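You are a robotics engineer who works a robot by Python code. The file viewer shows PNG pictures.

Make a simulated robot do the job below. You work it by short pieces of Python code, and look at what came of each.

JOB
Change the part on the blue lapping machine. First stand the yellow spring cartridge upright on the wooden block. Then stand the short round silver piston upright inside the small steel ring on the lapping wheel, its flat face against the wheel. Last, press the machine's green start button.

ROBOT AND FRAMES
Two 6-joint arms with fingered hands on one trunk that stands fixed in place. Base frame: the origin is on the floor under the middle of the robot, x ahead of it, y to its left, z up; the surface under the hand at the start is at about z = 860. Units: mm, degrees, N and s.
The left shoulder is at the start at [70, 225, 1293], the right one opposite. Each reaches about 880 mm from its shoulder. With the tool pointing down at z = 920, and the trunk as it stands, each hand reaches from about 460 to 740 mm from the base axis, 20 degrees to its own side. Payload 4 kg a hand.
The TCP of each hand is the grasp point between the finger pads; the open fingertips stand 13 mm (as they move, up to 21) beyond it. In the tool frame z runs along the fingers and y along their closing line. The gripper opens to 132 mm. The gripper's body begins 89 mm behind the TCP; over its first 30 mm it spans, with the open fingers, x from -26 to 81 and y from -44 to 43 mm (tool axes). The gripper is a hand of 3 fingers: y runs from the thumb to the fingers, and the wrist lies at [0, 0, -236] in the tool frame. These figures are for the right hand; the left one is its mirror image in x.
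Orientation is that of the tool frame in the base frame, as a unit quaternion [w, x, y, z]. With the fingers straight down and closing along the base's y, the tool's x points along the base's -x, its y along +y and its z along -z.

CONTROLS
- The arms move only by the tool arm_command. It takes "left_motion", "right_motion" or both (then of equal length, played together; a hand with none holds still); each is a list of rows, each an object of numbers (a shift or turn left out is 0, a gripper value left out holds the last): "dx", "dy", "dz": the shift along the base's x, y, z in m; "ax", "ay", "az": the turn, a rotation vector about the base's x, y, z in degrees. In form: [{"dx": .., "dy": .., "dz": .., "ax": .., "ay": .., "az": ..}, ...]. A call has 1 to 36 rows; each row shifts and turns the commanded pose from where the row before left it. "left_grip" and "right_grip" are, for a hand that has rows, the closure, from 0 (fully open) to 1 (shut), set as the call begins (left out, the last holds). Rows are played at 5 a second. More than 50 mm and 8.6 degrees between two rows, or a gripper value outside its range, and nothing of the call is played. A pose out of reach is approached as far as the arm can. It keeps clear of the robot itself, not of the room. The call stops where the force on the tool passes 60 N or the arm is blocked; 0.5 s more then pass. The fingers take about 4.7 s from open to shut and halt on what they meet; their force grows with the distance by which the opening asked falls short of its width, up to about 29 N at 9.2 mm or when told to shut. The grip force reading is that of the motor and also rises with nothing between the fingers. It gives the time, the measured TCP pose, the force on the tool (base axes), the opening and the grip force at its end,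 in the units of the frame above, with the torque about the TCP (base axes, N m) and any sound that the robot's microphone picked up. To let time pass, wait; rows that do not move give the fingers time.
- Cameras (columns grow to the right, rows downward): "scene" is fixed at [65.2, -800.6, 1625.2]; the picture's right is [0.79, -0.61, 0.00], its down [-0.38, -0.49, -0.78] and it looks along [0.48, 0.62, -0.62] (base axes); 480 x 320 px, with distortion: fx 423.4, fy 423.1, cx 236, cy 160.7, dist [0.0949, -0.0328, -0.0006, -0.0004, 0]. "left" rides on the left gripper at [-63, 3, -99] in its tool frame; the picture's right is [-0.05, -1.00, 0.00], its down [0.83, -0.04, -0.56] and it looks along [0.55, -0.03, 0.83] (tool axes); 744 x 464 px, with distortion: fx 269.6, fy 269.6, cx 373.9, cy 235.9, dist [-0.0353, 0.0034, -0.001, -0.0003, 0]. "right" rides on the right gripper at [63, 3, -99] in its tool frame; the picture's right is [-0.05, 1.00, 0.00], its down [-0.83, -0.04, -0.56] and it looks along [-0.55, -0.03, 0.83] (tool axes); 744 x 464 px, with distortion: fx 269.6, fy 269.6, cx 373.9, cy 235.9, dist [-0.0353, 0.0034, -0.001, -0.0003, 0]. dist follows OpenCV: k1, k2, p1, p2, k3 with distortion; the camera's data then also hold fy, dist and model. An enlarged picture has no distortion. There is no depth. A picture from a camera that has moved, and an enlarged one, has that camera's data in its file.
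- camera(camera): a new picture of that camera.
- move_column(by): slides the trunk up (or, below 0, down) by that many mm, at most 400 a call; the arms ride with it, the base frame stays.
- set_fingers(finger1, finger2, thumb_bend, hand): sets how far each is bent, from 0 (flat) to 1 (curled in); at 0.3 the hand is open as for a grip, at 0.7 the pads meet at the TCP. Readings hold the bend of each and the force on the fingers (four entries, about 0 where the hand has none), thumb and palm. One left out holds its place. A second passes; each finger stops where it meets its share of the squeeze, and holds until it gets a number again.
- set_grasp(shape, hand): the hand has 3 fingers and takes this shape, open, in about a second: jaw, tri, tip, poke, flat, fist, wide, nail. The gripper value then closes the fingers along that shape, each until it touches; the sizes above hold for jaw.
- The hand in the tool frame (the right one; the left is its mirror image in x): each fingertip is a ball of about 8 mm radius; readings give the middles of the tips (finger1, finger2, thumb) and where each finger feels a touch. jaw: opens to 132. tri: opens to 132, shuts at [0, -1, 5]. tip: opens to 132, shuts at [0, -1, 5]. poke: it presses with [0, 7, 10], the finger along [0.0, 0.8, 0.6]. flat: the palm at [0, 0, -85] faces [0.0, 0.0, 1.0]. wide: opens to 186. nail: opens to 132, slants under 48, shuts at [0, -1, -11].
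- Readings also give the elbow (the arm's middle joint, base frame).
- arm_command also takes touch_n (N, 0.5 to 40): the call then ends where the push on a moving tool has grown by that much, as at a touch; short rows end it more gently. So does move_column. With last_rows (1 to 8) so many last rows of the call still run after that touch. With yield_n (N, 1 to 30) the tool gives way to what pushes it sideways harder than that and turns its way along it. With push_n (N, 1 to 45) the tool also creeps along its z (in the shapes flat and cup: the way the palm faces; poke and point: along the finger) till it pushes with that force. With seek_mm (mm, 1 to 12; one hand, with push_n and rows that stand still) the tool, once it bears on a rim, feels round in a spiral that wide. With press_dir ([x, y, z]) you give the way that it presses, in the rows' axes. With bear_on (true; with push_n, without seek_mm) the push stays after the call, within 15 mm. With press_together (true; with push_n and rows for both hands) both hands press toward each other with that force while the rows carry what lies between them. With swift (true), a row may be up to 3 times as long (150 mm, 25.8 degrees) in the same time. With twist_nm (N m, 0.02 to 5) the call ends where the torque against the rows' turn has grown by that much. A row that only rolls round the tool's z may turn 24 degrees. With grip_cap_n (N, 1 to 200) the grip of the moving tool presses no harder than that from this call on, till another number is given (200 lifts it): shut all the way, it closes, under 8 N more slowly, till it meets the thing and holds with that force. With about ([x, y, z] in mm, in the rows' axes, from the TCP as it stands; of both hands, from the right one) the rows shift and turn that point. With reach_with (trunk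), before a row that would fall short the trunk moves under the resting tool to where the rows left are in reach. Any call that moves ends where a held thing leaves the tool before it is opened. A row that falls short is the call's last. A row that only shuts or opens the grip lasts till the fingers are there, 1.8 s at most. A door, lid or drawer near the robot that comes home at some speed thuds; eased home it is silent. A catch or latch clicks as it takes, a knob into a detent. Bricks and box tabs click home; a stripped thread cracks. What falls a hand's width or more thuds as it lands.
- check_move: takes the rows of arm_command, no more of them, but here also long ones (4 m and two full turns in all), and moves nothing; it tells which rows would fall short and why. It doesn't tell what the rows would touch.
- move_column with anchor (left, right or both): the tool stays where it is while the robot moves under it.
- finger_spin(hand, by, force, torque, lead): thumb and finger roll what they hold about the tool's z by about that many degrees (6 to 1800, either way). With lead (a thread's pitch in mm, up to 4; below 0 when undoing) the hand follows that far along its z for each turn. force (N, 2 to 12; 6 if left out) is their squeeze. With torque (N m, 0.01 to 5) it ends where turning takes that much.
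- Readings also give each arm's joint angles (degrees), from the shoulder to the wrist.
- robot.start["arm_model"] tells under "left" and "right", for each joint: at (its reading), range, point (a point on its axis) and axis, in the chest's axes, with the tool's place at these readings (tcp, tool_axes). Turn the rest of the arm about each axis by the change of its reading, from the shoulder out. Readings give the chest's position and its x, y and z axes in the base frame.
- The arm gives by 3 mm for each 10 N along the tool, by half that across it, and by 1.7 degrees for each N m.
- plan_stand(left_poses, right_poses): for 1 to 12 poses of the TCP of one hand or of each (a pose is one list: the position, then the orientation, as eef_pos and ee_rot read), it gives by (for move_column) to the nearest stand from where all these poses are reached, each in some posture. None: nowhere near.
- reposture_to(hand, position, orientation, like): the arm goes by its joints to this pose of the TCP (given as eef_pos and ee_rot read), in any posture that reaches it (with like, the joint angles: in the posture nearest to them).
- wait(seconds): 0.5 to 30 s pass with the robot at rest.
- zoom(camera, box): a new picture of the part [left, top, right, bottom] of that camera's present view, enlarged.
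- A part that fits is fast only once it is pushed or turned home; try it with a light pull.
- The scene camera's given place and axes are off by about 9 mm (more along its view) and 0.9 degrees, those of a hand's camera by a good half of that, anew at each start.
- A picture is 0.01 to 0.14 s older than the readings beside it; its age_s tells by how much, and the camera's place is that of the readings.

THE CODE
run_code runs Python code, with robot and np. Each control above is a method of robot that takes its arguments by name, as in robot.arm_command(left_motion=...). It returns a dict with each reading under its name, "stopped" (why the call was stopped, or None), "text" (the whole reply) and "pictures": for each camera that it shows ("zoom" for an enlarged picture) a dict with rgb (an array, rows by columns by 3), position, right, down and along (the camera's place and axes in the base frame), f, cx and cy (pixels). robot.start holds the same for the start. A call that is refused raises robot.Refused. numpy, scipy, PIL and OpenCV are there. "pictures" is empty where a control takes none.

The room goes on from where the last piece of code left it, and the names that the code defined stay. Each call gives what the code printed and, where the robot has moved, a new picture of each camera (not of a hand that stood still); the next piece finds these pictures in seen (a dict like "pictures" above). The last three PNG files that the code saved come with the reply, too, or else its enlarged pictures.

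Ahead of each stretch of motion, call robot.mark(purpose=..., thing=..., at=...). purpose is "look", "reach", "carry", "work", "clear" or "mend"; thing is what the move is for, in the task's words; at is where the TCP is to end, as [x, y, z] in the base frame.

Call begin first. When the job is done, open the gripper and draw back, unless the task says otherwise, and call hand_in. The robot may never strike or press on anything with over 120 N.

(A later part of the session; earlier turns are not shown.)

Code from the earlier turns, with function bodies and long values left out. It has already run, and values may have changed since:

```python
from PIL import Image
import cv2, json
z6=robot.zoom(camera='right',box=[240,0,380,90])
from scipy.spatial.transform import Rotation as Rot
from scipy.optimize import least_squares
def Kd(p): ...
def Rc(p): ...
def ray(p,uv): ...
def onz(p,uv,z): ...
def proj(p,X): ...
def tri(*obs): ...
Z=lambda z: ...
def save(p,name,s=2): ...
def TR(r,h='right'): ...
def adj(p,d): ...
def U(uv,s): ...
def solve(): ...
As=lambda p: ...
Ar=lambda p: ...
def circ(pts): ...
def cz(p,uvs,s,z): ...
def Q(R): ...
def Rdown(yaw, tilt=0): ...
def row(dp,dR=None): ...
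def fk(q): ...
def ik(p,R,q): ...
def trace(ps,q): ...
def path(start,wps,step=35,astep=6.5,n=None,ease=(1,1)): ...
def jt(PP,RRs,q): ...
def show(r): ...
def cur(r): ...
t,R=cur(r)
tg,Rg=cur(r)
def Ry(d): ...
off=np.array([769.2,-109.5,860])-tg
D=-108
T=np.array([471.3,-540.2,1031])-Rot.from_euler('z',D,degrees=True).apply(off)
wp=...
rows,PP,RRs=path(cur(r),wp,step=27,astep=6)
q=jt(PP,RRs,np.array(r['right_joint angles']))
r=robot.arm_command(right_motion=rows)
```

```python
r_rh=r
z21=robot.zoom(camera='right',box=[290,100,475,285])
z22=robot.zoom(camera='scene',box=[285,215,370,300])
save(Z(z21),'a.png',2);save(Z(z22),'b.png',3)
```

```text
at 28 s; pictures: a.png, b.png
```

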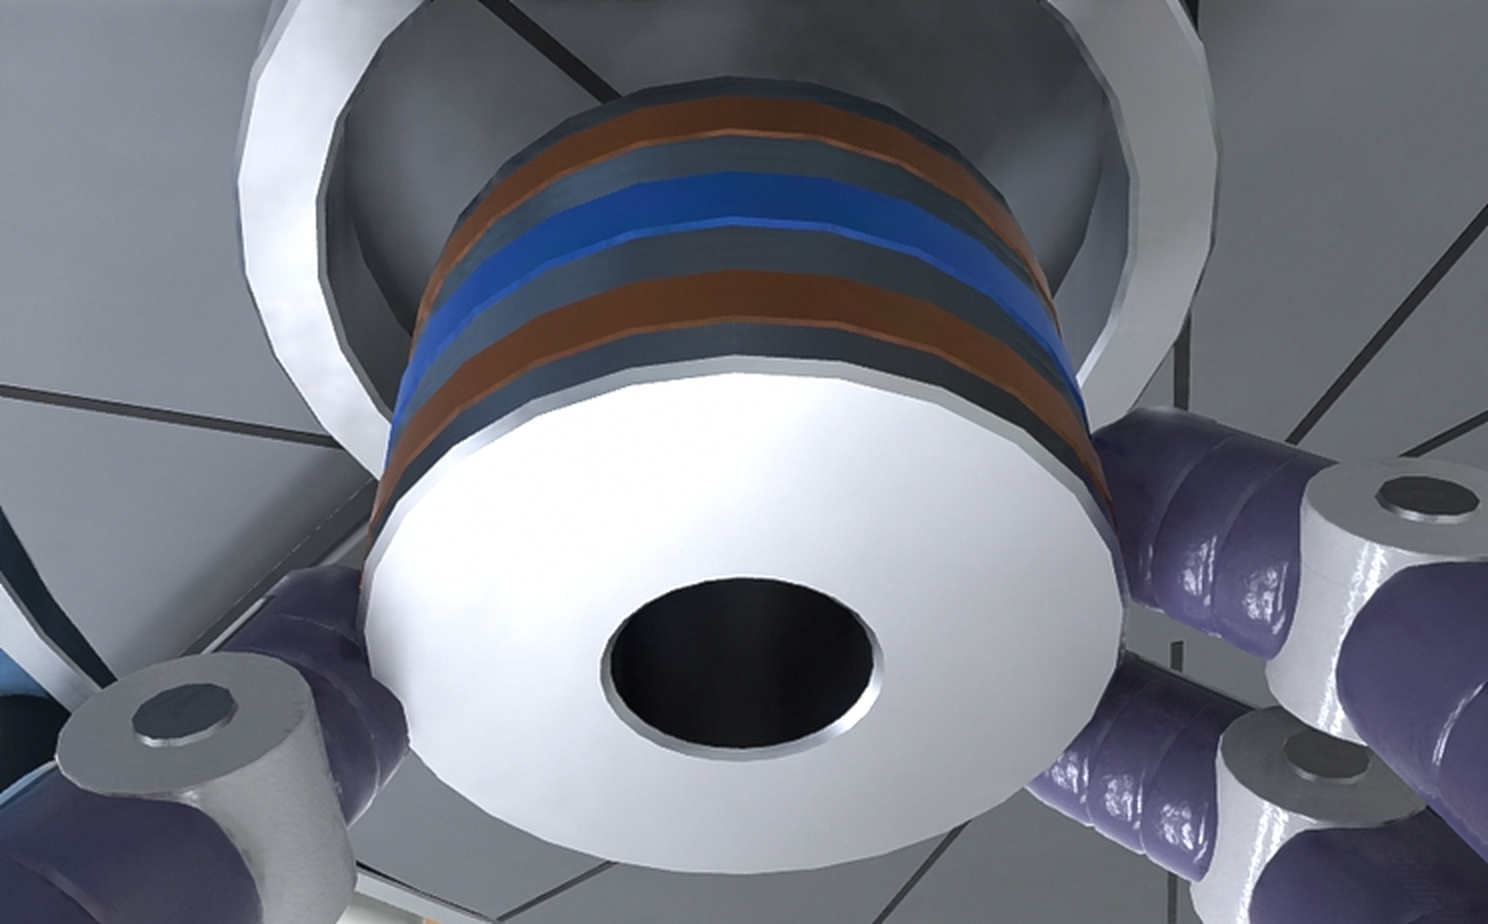

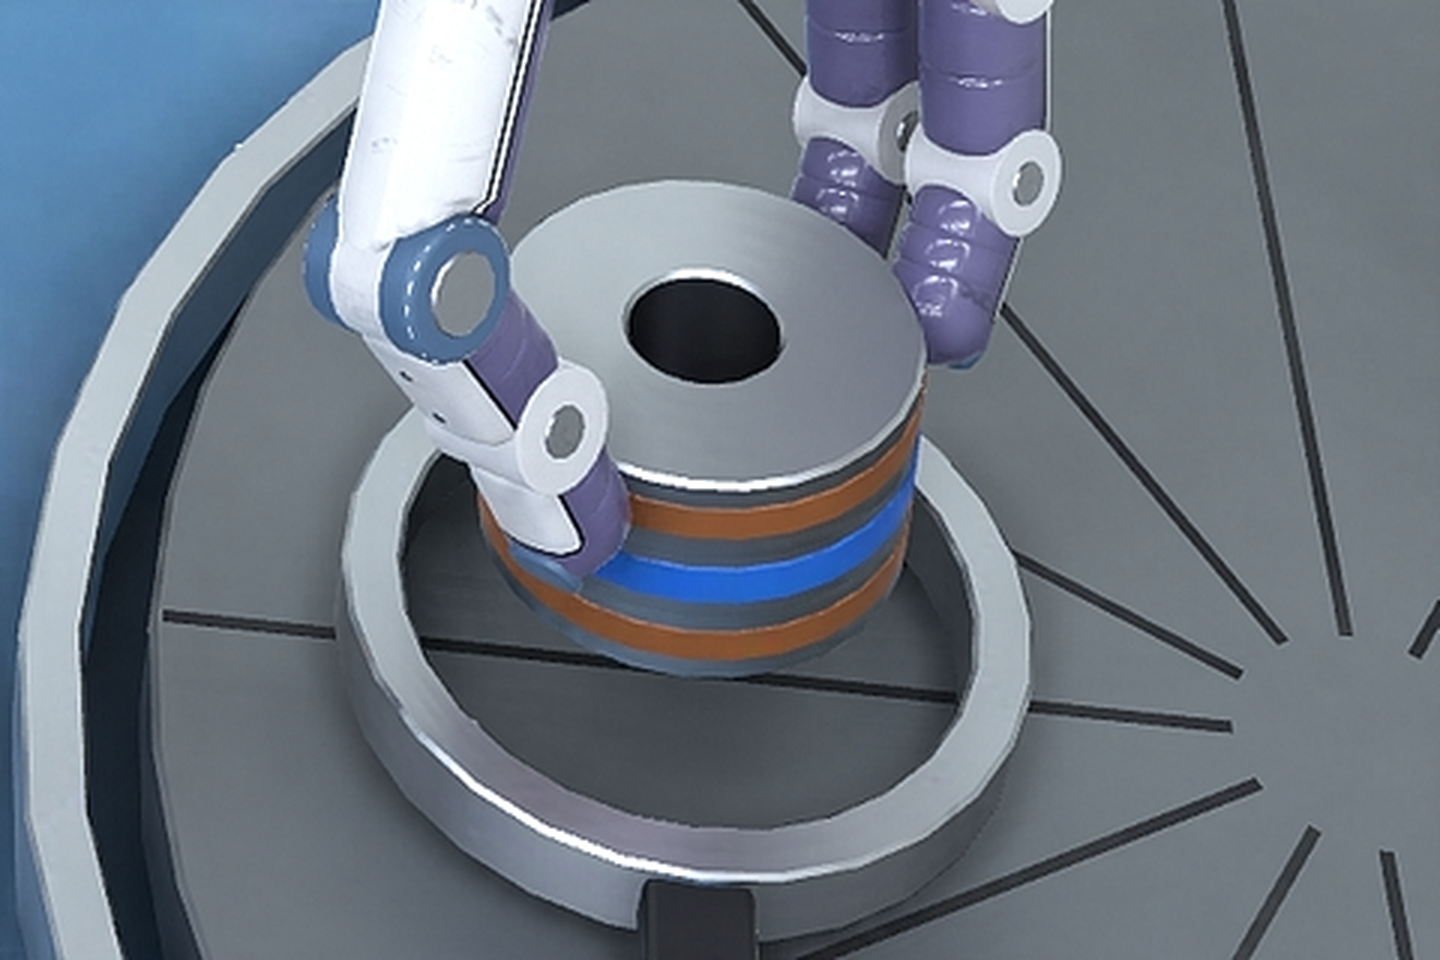

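```python
th=[(360,635),(365,578),(390,515),(445,450),(530,398),(630,367),(735,355),(840,361),(940,385),(1020,428),(1085,483),(1118,543),(1127,600),(1122,660),(1095,715),(1050,765),(990,812),(915,845),(835,866),(745,875),(660,869),(575,851),(500,818),(440,778)]
bh=[(460,215),(500,168),(552,128),(610,101),(670,84),(730,76),(795,81),(860,97),(915,120),(965,155),(1005,200)]
ts=[(520,245),(565,208),(625,187),(690,180),(755,189),(820,213),(875,255),(910,305),(926,365),(912,412),(870,455),(805,483),(735,492),(670,488),(620,473)]
def fitcyl(sets,x0,rad=32):
    def res(x):
        n=np.array([x[3],x[4],1.]);n/=np.linalg.norm(n);out=[]
        for p,uvs,s,dz,wt in sets:
            c=x[:3]+n*dz
            for uv in uvs:
                o,v=ray(p,U(uv,s));X=o+v*((c-o)@n)/(v@n);out.append((np.linalg.norm(X-c)-rad)*wt)
        return np.array(out)
    o=least_squares(res,x0);return o.x[:3],np.degrees(np.arctan(o.x[3:])),o.fun.std()
x0=[471,-540,1104,0,0]
print(fitcyl([(Ar(Z(z21)),th,2,0,1)],x0))
F=fitcyl([(Ar(Z(z21)),th,2,0,1),(Ar(Z(z21)),bh,2,-38,1)],x0);print(F)
print(fitcyl([(Ar(Z(z21)),th,2,0,1),(Ar(Z(z21)),bh,2,-38,1),(As(Z(z22)),ts,3,0,1)],x0))
print('ring',cz(Ar(Z(z21)),[(430,0),(382,50),(343,115),(327,190),(328,270),(347,345),(385,410),(1042,0),(1090,55),(1120,130),(1130,200),(1120,290),(1090,360)],2,1049))
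```

```text
(array([ 469.52, -537.69, 1104.53]), array([-1.07,  6.83]), np.float64(0.11406964416915563))
(array([ 469.44, -536.61, 1105.36]), array([-0.99,  5.9 ]), np.float64(0.23882426419270295))
(array([ 469.26, -536.15, 1105.5 ]), array([-0.52,  6.27]), np.float64(0.46017069290074575))
ring [ 469.82 -544.71   44.43    0.2 ]
at 28 s; pictures: none, as the robot has not moved
```

```python
t,R=cur(r)
n=np.array([np.tan(np.radians(-0.9)),np.tan(np.radians(6.2)),1]);n/=np.linalg.norm(n)
top=np.array([469.4,-536.7,1105.2]);bot=top-40*n
ax=np.cross(n,[0,0,1]);dR=Rot.from_rotvec(ax/np.linalg.norm(ax)*np.arccos(n[2]))
Tf=np.array([470.5,-541.5,1031])+dR.apply(t-bot);Rf=dR*R
print(Tf,Tf+Rf.apply(r['right_fingertips']))
rows,_,_=path((t,R),[(Tf+[0,0,20],Rf),(Tf+[0,0,5],Rf)],step=5,astep=2.2,n=7,ease=(1,0))
rows+=[row([0,0,-1.5])]*6
c=robot.check_move(right_motion=rows)['text'];print(c)
if c.startswith('every'):
    r=robot.arm_command(right_motion=rows,touch_n=8);show(r)
```

```text
[ 471.71 -543.29 1065.25] [[ 505.57 -531.84 1056.45]
 [ 503.09 -554.86 1062.93]
 [ 434.51 -545.74 1062.27]]
every row is in reach
right fingertips at the last pose, as now bent (base frame): [[507.0, -532.0, 1053.0], [504.0, -555.0, 1060.0], [436.0, -546.0, 1058.0]]
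stopped None
time_s 30.5
right_eef_pos [473.0, -543.6, 1064.4]
right_ee_rot [0.092, 0.688, 0.713, -0.103]
right_force [-0.3, -0.1, -1.6]
right_torque [0.01, -0.05, 0.0]
right_opening 53.0
right_grip_force 27.3
right_finger forces [12.4, 11.8, 0.1, 0.1, 24.7, 0.0]
right_fingertips [[12.1, 34.4, 5.0], [-11.7, 31.0, 5.1], [-0.1, -37.2, 3.9]]
right_joint angles [157.4, 58.6, 0.0, 100.1, -80.1, -65.7, 15.4]
chest position [25.3, -0.8, 1292.3]
right_touch [[10.6, 29.9, 5.7], [-10.2, 26.2, 5.5], [0.7, -31.0, 2.7]]
right joints allow a turn about the tool's z of [160.0, -180.0]
at 31 s; pictures: scene, right
```

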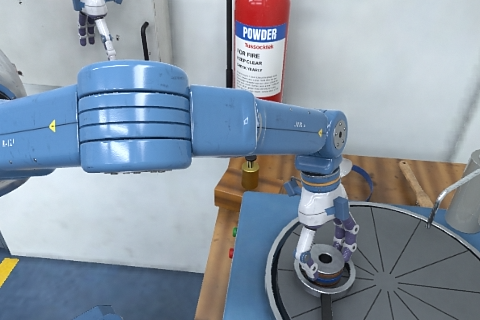

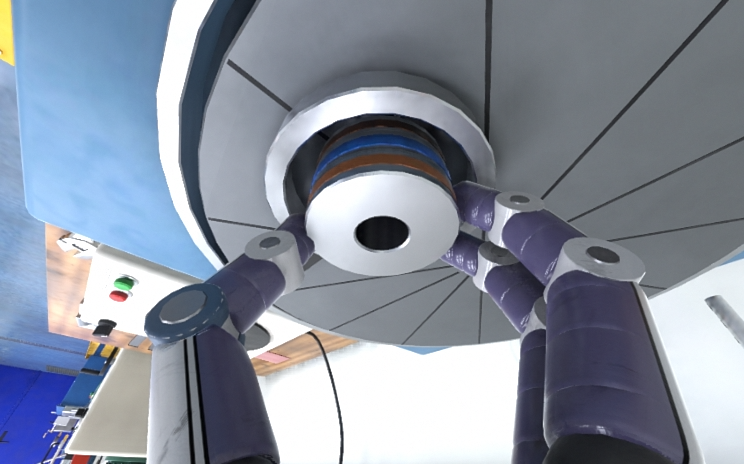

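```python
t,R=cur(r)
rows=[row([0,0,0])]*2+[row([0,0,1]),row([0,0,3]),row([0,0,8]),row([0,1,14]),row([-1,4,14]),row([-1,5,7])]
robot.mark(purpose='clear',thing='silver piston',at=[float(v) for v in (t+[-2,10,47]).round(1)])
r=robot.arm_command(right_motion=rows,right_grip=0.43);show(r)
z23=robot.zoom(camera='scene',box=[285,215,370,300])
z24=robot.zoom(camera='scene',box=[205,210,275,275])
z25=robot.zoom(camera='left',box=[640,0,744,160])
save(Z(z23),'a.png',2);save(Z(z24),'b.png',3);save(Z(z25),'c.png',1)
```

```text
stopped None
time_s 34.8
right_eef_pos [470.2, -534.2, 1108.5]
right_ee_rot [0.09, 0.688, 0.713, -0.104]
right_force [0.5, -0.9, -0.5]
right_torque [0.02, 0.0, 0.06]
right_opening 77.0
right_grip_force 0.0
right_finger forces [0.0, 0.0, 0.0, 0.1, 0.1, 0.0]
right_fingertips [[12.6, 46.1, 5.0], [-12.3, 46.1, 5.0], [-0.1, -46.9, 4.2]]
right_joint angles [163.3, 56.9, 0.0, 101.0, -76.8, -70.7, 13.9]
chest position [24.7, 1.0, 1292.0]
right joints allow a turn about the tool's z of [160.0, -180.0]
at 35 s; pictures: scene, right, a.png, b.png, c.png
```

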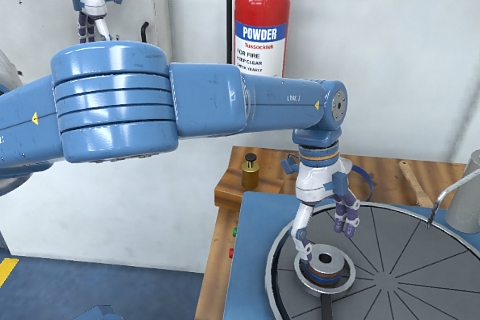

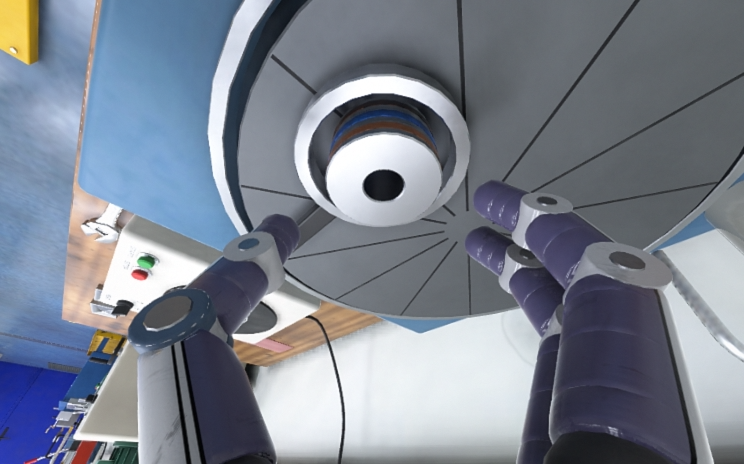

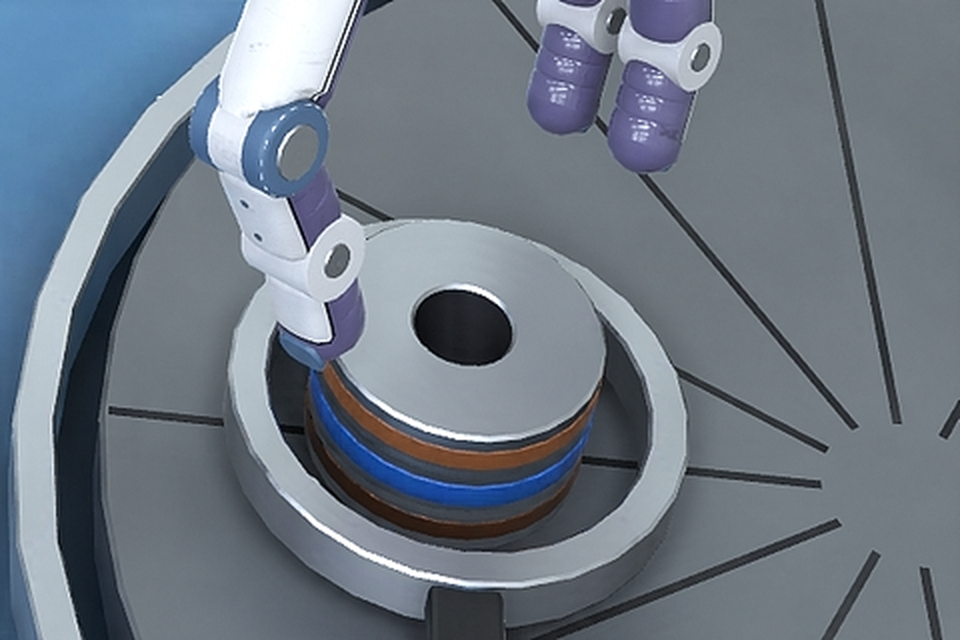

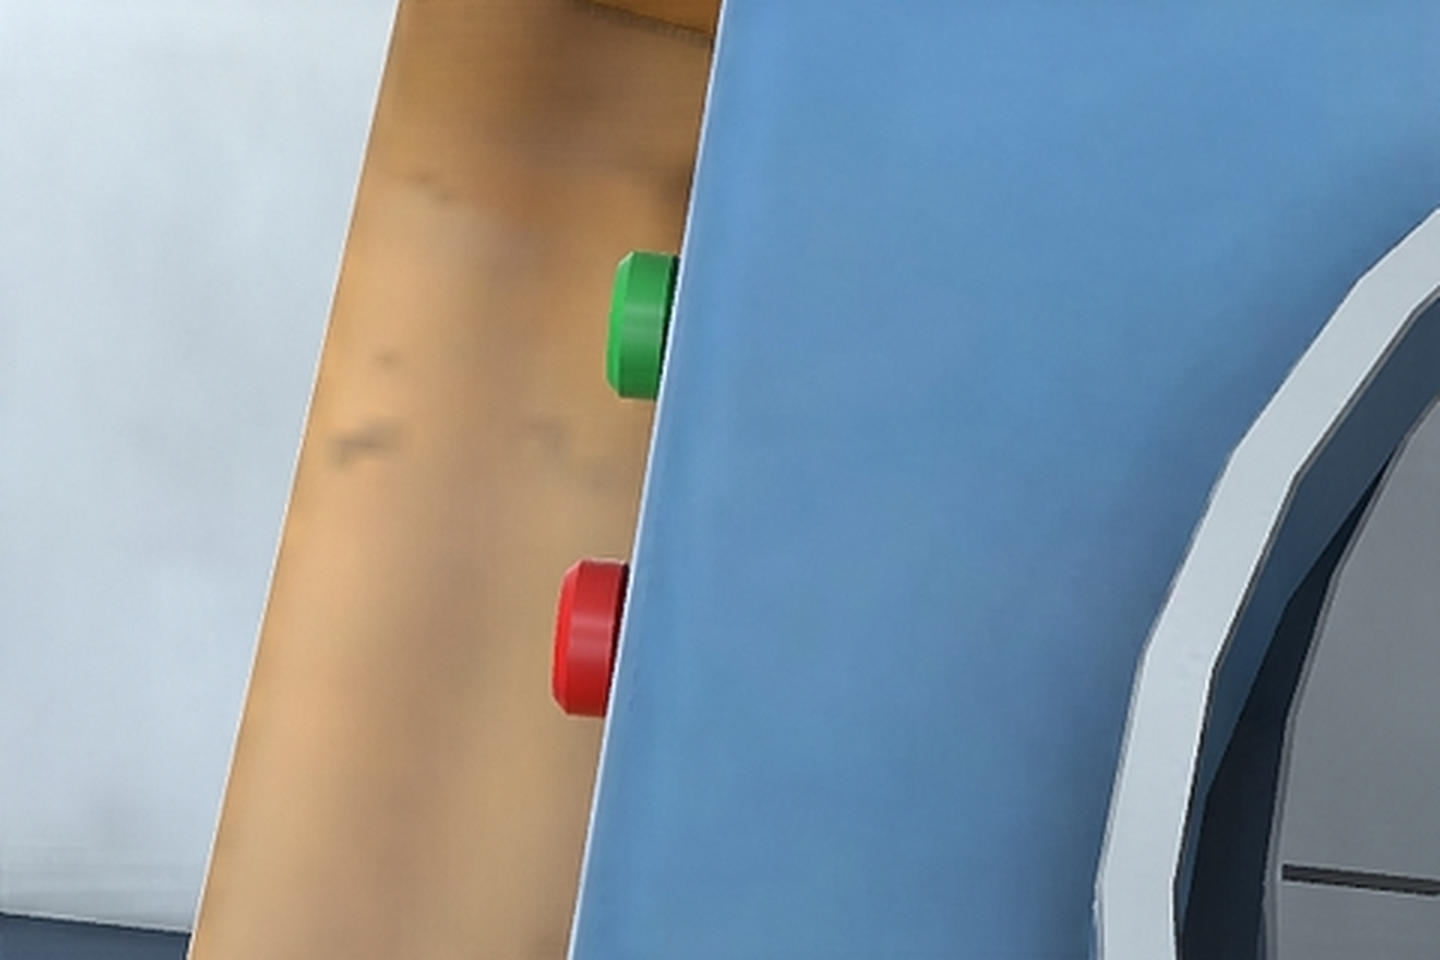

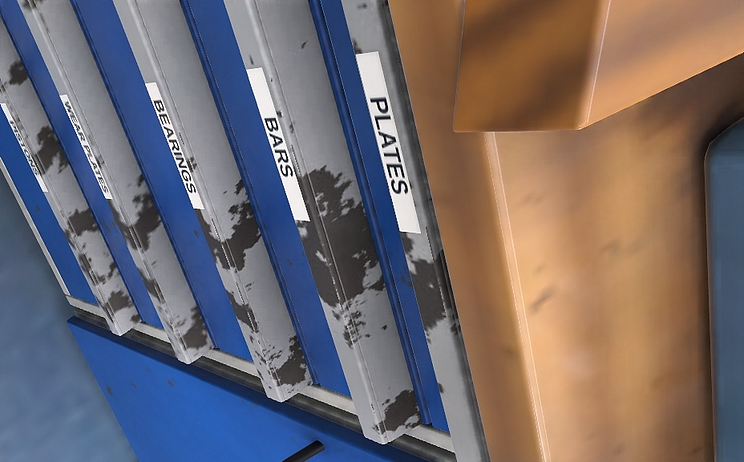

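```python
print(tri((As(Z(z24)),U((614,326),3)),(Ar(Z(z6)),(370,207))))
u=np.array([1,-1,0])/2**.5
B=np.array([459,-301.5,940.])
RB=Rdown(-58,27)
Tc=B-8*u-RB.apply([-12,11,5]);Tp=Tc-15*u;print(Tc,Tp)
wp=[([458,-410,1098],Rdown(-78,19)),([440,-305,1050],Rdown(-68,22)),(Tp+[1,-1,50],Rdown(-62,25)),(Tp,RB)]
rows,PP,RRs=path(cur(r),wp,step=27,astep=6)
print(len(rows));q=jt(PP,RRs,np.array(r['right_joint angles']))
print(robot.check_move(right_motion=rows+[row(25*u)])['text'])
```

```text
(array([ 458.71, -301.89,  940.27]), [0.2, 0.2])
[ 437.15 -290.68  939.01] [ 426.54 -280.07  939.01]
16
[ 470. -534. 1108.] [164.  57.   0. 101. -77. -71.  14.] 0.0
[ 470. -525. 1108.] [164.  57.   0. 103. -77. -71.  15.] 0.0
[ 468. -507. 1108.] [164.  55.   0. 106. -77. -69.  17.] 0.0
[ 466. -481. 1106.] [164.  52.   0. 111. -77. -66.  21.] 0.0
[ 463. -456. 1104.] [163.  47.   0. 115. -76. -63.  23.] 0.0
[ 461. -431. 1101.] [162.  42.   0. 119. -75. -58.  26.] 0.0
[ 458. -407. 1098.] [161.  36.   0. 122. -73. -53.  29.] 0.0
[ 454. -381. 1092.] [160.  29.   0. 125. -71. -47.  31.] 0.0
[ 450. -355. 1082.] [158.  20.   0. 128. -68. -40.  33.] 0.0
[ 446. -331. 1071.] [156.  10.   0. 130. -65. -32.  35.] 0.0
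[ 442. -312. 1057.] [154.   2.   0. 132. -63. -25.  37.] 0.0
[ 437. -298. 1040.] [151.  -5.   0. 134. -65. -19.  42.] 0.0
[ 431. -287. 1017.] [147. -12.   0. 135. -78. -13.  59.] 0.0
[ 428. -281.  991.] [ 142.  -16.    0.  135. -104.  -12.   87.] 0.0
[ 427. -280.  966.] [ 136.  -16.    0.  134. -122.  -15.  105.] 0.0
[ 427. -280.  948.] [ 132.  -17.    0.  134. -129.  -19.  111.] 0.0
[ 427. -280.  939.] [ 130.  -16.    0.  133. -131.  -20.  114.] 0.0
every row is in reach
right fingertips at the last pose, as now bent (base frame): [[479.0, -265.0, 929.0], [491.0, -284.0, 940.0], [406.0, -324.0, 935.0]]
at 35 s; pictures: scene
```

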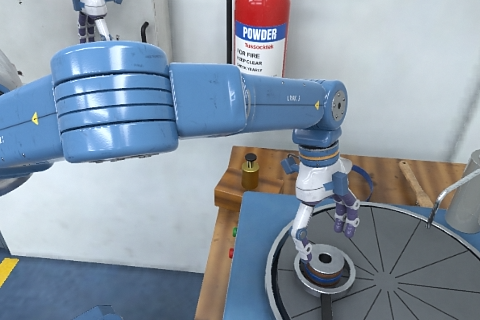

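```python
def jsum(PP,RRs,q):
    qs=[]
    for i in range(len(PP)):
        q,e=ik(PP[i],RRs[i],q);qs.append(q)
    return np.array(qs)
for yaw,tl in((-58,27),(-58,22),(-55,30),(-62,24)):
  for early in (0,1):
    RB=Rdown(yaw,tl);Tc=B-8*u-RB.apply([-12,11,5]);Tp=Tc-14*u
    if early: wp=[([445,-425,1098],Rdown(-72,22)),([420,-325,1050],RB),([418,-296,990],RB),(Tp,RB)]
    else: wp=[([445,-425,1098],Rdown(-78,16)),([420,-325,1050],Rdown(-68,17)),([418,-296,990],Rdown(-63,tl-6)),(Tp,RB)]
    rows,PP,RRs=path(cur(r),wp,step=25,astep=6)
    qs=jsum(PP,RRs,np.array(r['right_joint angles']))
    print(yaw,tl,early,len(rows),np.abs(np.diff(qs,axis=0)).max(0).round(),qs[-1].round(),qs[:,1].min().round(),qs[:,3].max().round(),qs[:,5].max().round())
```

```text
-58 27 0 16 [ 5.  8.  0.  5. 17.  8. 21.] [ 130.  -16.    0.  133. -131.  -21.  113.] -16.0 136.0 -17.0
-58 27 1 16 [ 5. 10.  0.  6. 10.  9. 15.] [ 130.  -16.    0.  133. -131.  -21.  113.] -16.0 141.0 -19.0
-58 22 0 16 [ 5.  8.  0.  5. 19.  8. 23.] [ 132.   -9.    0.  132. -128.  -18.  103.] -9.0 135.0 -17.0
-58 22 1 16 [ 5.  8.  0.  6. 11.  8. 15.] [ 132.   -9.    0.  132. -128.  -18.  103.] -9.0 139.0 -18.0
-55 30 0 16 [ 6.  9.  0.  5. 18.  8. 23.] [ 129.  -19.    0.  134. -136.  -24.  118.] -19.0 137.0 -17.0
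-55 30 1 16 [ 5. 11.  0.  6. 10.  9. 16.] [ 129.  -19.    0.  134. -136.  -24.  118.] -19.0 143.0 -21.0
-62 24 0 16 [ 5.  8.  0.  5. 15.  8. 21.] [ 131.  -13.    0.  131. -122.  -17.  105.] -13.0 136.0 -16.0
-62 24 1 16 [ 5.  9.  0.  6. 10.  8. 14.] [ 131.  -13.    0.  131. -122.  -17.  105.] -13.0 139.0 -17.0
at 35 s; pictures: none, as the robot has not moved
```

```python
RB=Rdown(-58,26);Tc=B-8*u-RB.apply([-12,11,5]);Tp=Tc-14*u
wp=[([446,-425,1098],Rdown(-72,21)),([422,-325,1050],RB),([418,-295,990],RB),(Tp,RB)]
rows,PP,RRs=path(cur(r),wp,step=24,astep=6)
c=robot.check_move(right_motion=rows+[row(25*u)])['text'];print(len(rows),c)
if c.startswith('every'):
    robot.mark(purpose='reach',thing='green start button',at=[float(v) for v in Tp.round(1)])
    r=robot.arm_command(right_motion=rows,right_grip=0.95);show(r)
    t,R=cur(r);print(t+R.apply(r['right_fingertips']),proj(Ar(seen['right']),B))
```

```text
17 every row is in reach
right fingertips at the last pose, as now bent (base frame): [[480.0, -266.0, 930.0], [492.0, -284.0, 941.0], [407.0, -325.0, 935.0]]
stopped None
time_s 38.8
right_eef_pos [428.5, -279.6, 939.1]
right_ee_rot [0.197, 0.471, 0.853, -0.109]
right_force [0.2, 0.2, 0.9]
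right_torque [0.01, -0.01, -0.01]
right_opening 6.7
right_grip_force 0.1
right_finger forces [0.0, 0.0, 0.0, 0.0, 0.1, 0.0]
right_fingertips [[11.9, 10.7, 5.1], [-12.1, 11.7, 4.8], [0.2, -12.6, 3.7]]
right_joint angles [130.5, -14.1, 0.0, 132.5, -130.5, -20.3, 110.6]
chest position [24.3, 1.0, 1292.0]
right joints allow a turn about the tool's z of [70.0, -270.0]
[[ 433.05 -266.75  929.29]
 [ 445.32 -284.35  940.09]
 [ 418.6  -287.53  935.69]] [[  192.28 -4551.25]]
at 39 s; pictures: scene, right
```

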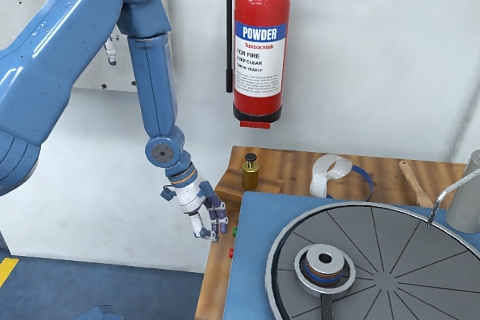

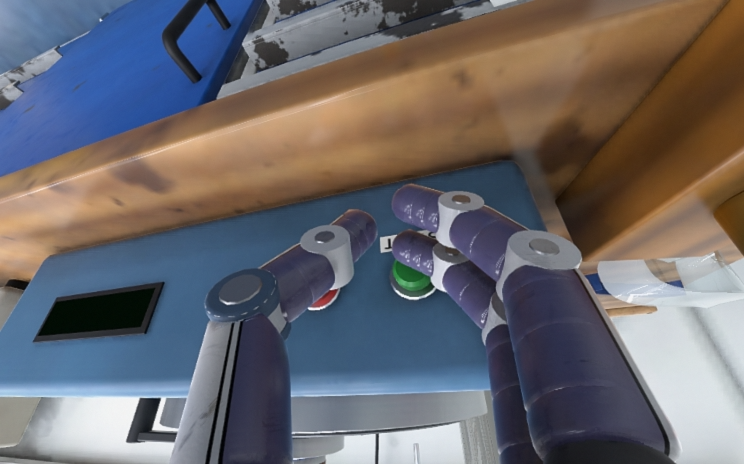

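```python
hb=seen['right'];sb=seen['scene']
z26=robot.zoom(camera='right',box=[290,190,480,320])
z27=robot.zoom(camera='scene',box=[180,190,270,270])
def mk(p,pts,name,s=2):
    im=np.array(Image.fromarray(p['rgb']).resize((p['rgb'].shape[1]*s,p['rgb'].shape[0]*s),Image.LANCZOS))
    for uv in proj(p,pts): cv2.drawMarker(im,tuple(int(v) for v in (uv+.5)*s),(255,255,0),cv2.MARKER_CROSS,14,2)
    Image.fromarray(im).save(name)
tip=(t+R.apply(r['right_fingertips']))[1]
mk(Ar(Z(z26)),[B,tip,tip+22*u],'a.png');mk(As(Z(z27)),[B,tip,tip+22*u],'b.png')
```

```text
at 39 s; pictures: a.png, b.png
```

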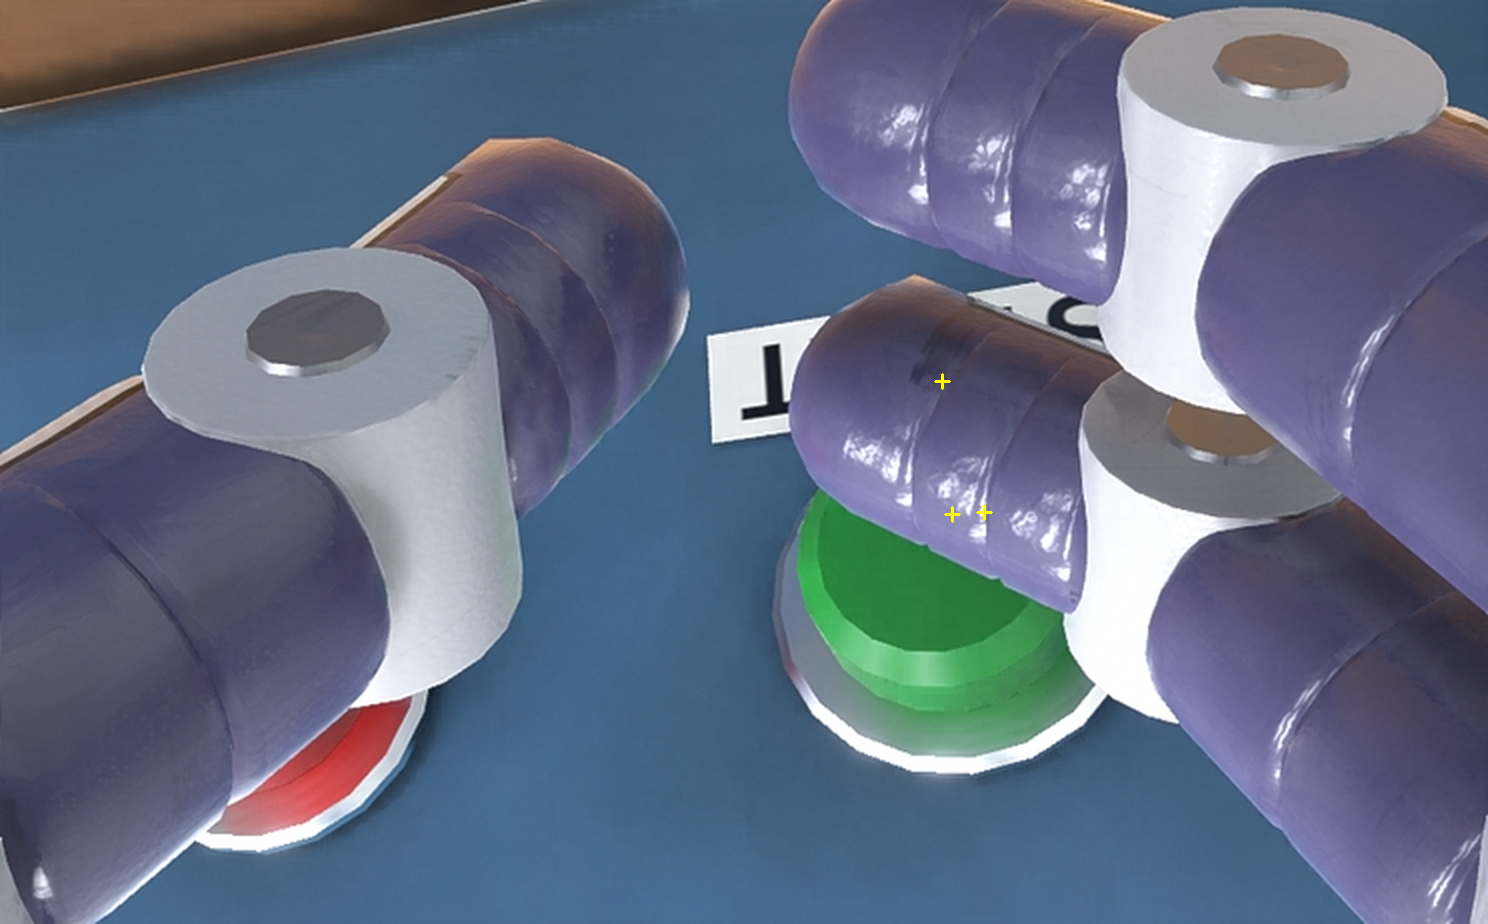

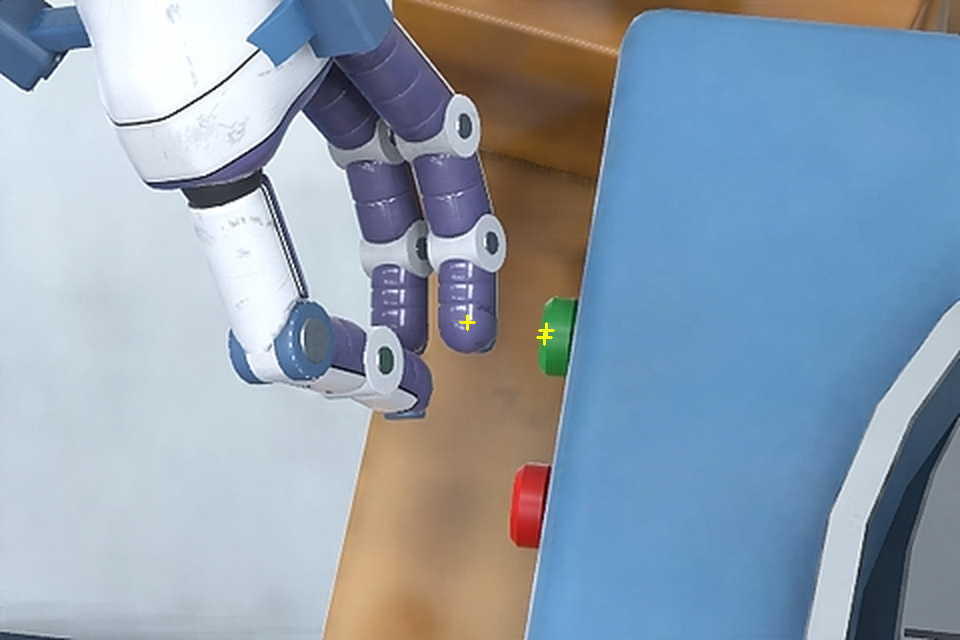

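```python
lat=np.array([-1,-1,0])/2**.5
rows=[row(5*u+1.5*lat),row(5*u+1.5*lat),row(4*u)]+[row(2*u)]*6
robot.mark(purpose='work',thing='green start button',at=[float(v) for v in (t+21*u+3*lat).round(1)])
t_pre=t
r=robot.arm_command(right_motion=rows,touch_n=12);show(r)
print((np.array(r['right_eef_pos'])-t_pre)@u);print(r['text'][:300])
```

```text
stopped stopped in row 9 (right hand): the force on the tool changed by as much as was asked; the commanded pose now lies on the row's line, as far along as the tool got
time_s 41.3
right_eef_pos [439.6, -297.0, 939.7]
right_ee_rot [0.196, 0.47, 0.854, -0.107]
right_force [-3.2, 3.3, -0.3]
right_torque [0.03, 0.06, 0.01]
right_opening 7.2
right_grip_force 0.0
right_finger forces [0.0, 4.6, 0.0, 0.0, 0.0, 0.0]
right_fingertips [[11.9, 10.7, 5.1], [-12.1, 11.7, 4.8], [0.2, -12.6, 3.7]]
right_joint angles [130.0, -6.0, 0.0, 130.8, -126.0, -23.7, 99.0]
chest position [24.7, 0.9, 1292.1]
right_touch [None, [-16.7, 11.8, 11.7], None]
right joints allow a turn about the tool's z of [80.0, -260.0]
heard click
stopped in row 9 (right hand) the force on the tool changed by as much as was asked; the commanded pose now lies on the row's line, as far along as the tool got
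20.152543263816604
time_s: 41.3
left_eef_pos: [430.4, 225.6, 1187.0]
left_ee_rot: [-0.023, 0.0, 1.0, -0.001]
left_force: [-0.1, 0.6, 0.1]
left_torque: [0.01, 0.01, 0.0]
left_opening: 131.8
left_grip_force: 0.0
left_shape: jaw
left_bend: [0.3, 0.3, 0.3]
left_finger forces: [0.1, 0.0, 0.0, 0.1, 0.0, 0.0]
left_fingertips
at 41 s; pictures: scene, right
```

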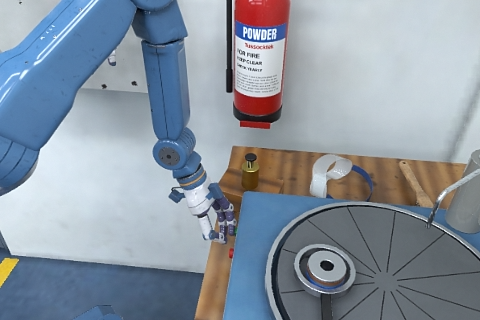

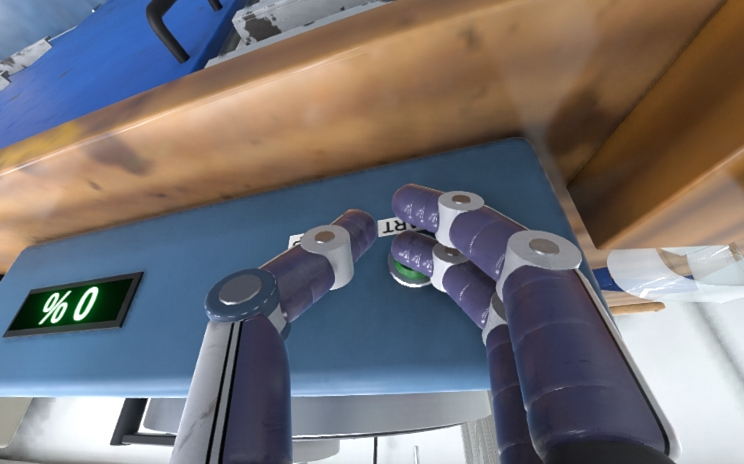

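```python
wp=[([422,-283,944],RB),([410,-300,1000],Rdown(-58,23)),([408,-330,1090],Rdown(-58,16))]
rows,PP,RRs=path(cur(r),wp,step=22)
qs=jsum(PP,RRs,np.array(r['right_joint angles']));print(qs.round())
c=robot.check_move(right_motion=rows)['text'];print(c)
if c.startswith('every') and np.abs(np.diff(qs,axis=0)).max()<22:
    robot.mark(purpose='clear',thing='green start button',at=[408,-330,1090])
    r=robot.arm_command(right_motion=rows,right_grip=0.0);show(r)
    w=robot.wait(seconds=2.5);show(w)
    za=robot.zoom(camera='scene',box=[280,225,400,310]);zb=robot.zoom(camera='scene',box=[205,135,305,210])
```

```text
[[ 130.   -6.    0.  131. -126.  -23.   99.]
 [ 131.   -9.    0.  132. -128.  -22.  104.]
 [ 131.  -14.    0.  134. -132.  -21.  112.]
 [ 134.  -13.    0.  136. -132.  -20.  110.]
 [ 139.   -8.    0.  138. -126.  -19.  101.]
 [ 144.   -3.    0.  140. -117.  -20.   86.]
 [ 148.    3.    0.  140. -105.  -21.   70.]
 [ 153.    9.    0.  141.  -95.  -24.   55.]
 [ 158.   16.    0.  140.  -86.  -29.   42.]
 [ 162.   22.    0.  140.  -80.  -34.   32.]
 [ 166.   26.    0.  139.  -76.  -39.   26.]
 [ 167.   28.    0.  138.  -75.  -41.   24.]]
every row is in reach
right fingertips at the last pose, as now bent (base frame): [[413.0, -316.0, 1081.0], [425.0, -335.0, 1088.0], [400.0, -338.0, 1086.0]]
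stopped None
time_s 47.5
right_eef_pos [408.7, -331.3, 1088.1]
right_ee_rot [0.122, 0.482, 0.865, -0.066]
right_force [-0.3, -0.1, -0.2]
right_torque [-0.01, -0.03, -0.01]
right_opening 131.6
right_grip_force 0.1
right_finger forces [0.1, 0.0, 0.1, 0.0, 0.1, 0.0]
right_fingertips [[12.1, 74.4, 5.0], [-11.9, 73.9, 5.6], [0.0, -74.8, 4.9]]
right_joint angles [166.8, 28.5, 0.0, 137.9, -74.6, -40.9, 23.5]
chest position [23.6, -1.5, 1291.1]
right joints allow a turn about the tool's z of [150.0, -190.0]
stopped None
time_s 50.1
right_eef_pos [408.9, -331.0, 1088.2]
right_ee_rot [0.122, 0.482, 0.865, -0.067]
right_force [-0.9, 0.0, -0.7]
right_torque [-0.03, 0.0, 0.01]
right_opening 131.6
right_grip_force 0.0
right_finger forces [0.0, 0.0, 0.0, 0.0, 0.1, 0.0]
right_fingertips [[12.1, 74.4, 5.0], [-11.9, 73.9, 5.6], [0.0, -74.8, 4.9]]
right_joint angles [166.8, 28.4, 0.0, 137.9, -74.7, -40.8, 23.5]
chest position [23.6, -1.0, 1291.1]
left_mean force [-0.06, -0.01, 0.1]
right_mean force [-0.12, 0.0, 0.16]
at 50 s; pictures: scene, right, 102_zoom.png, 103_zoom.png
```

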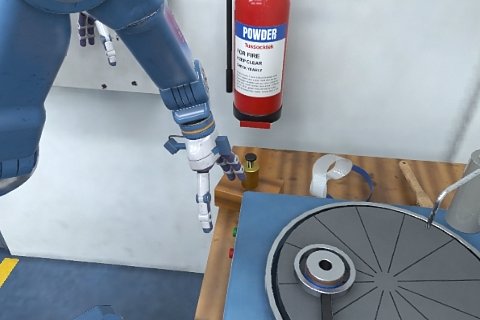

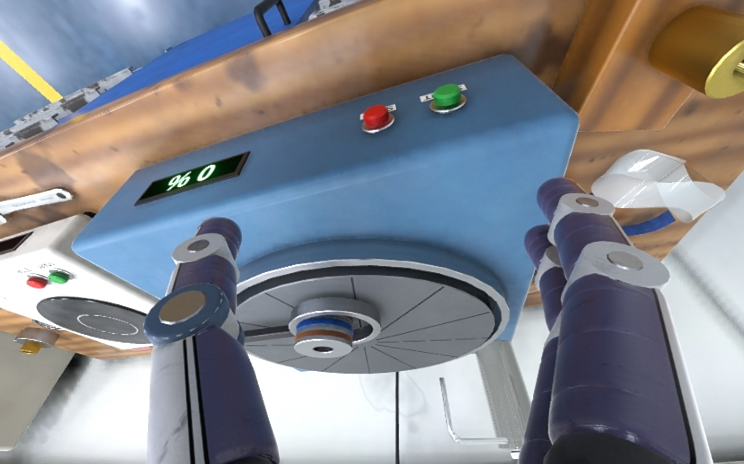

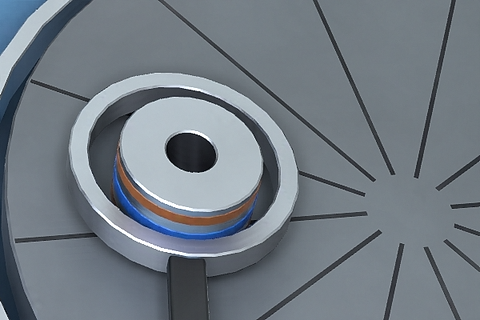

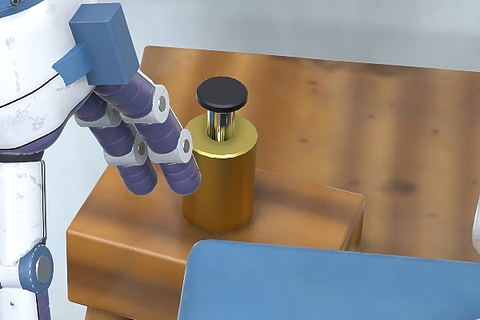

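Request:
hand_in()

```text
Handed in.
```

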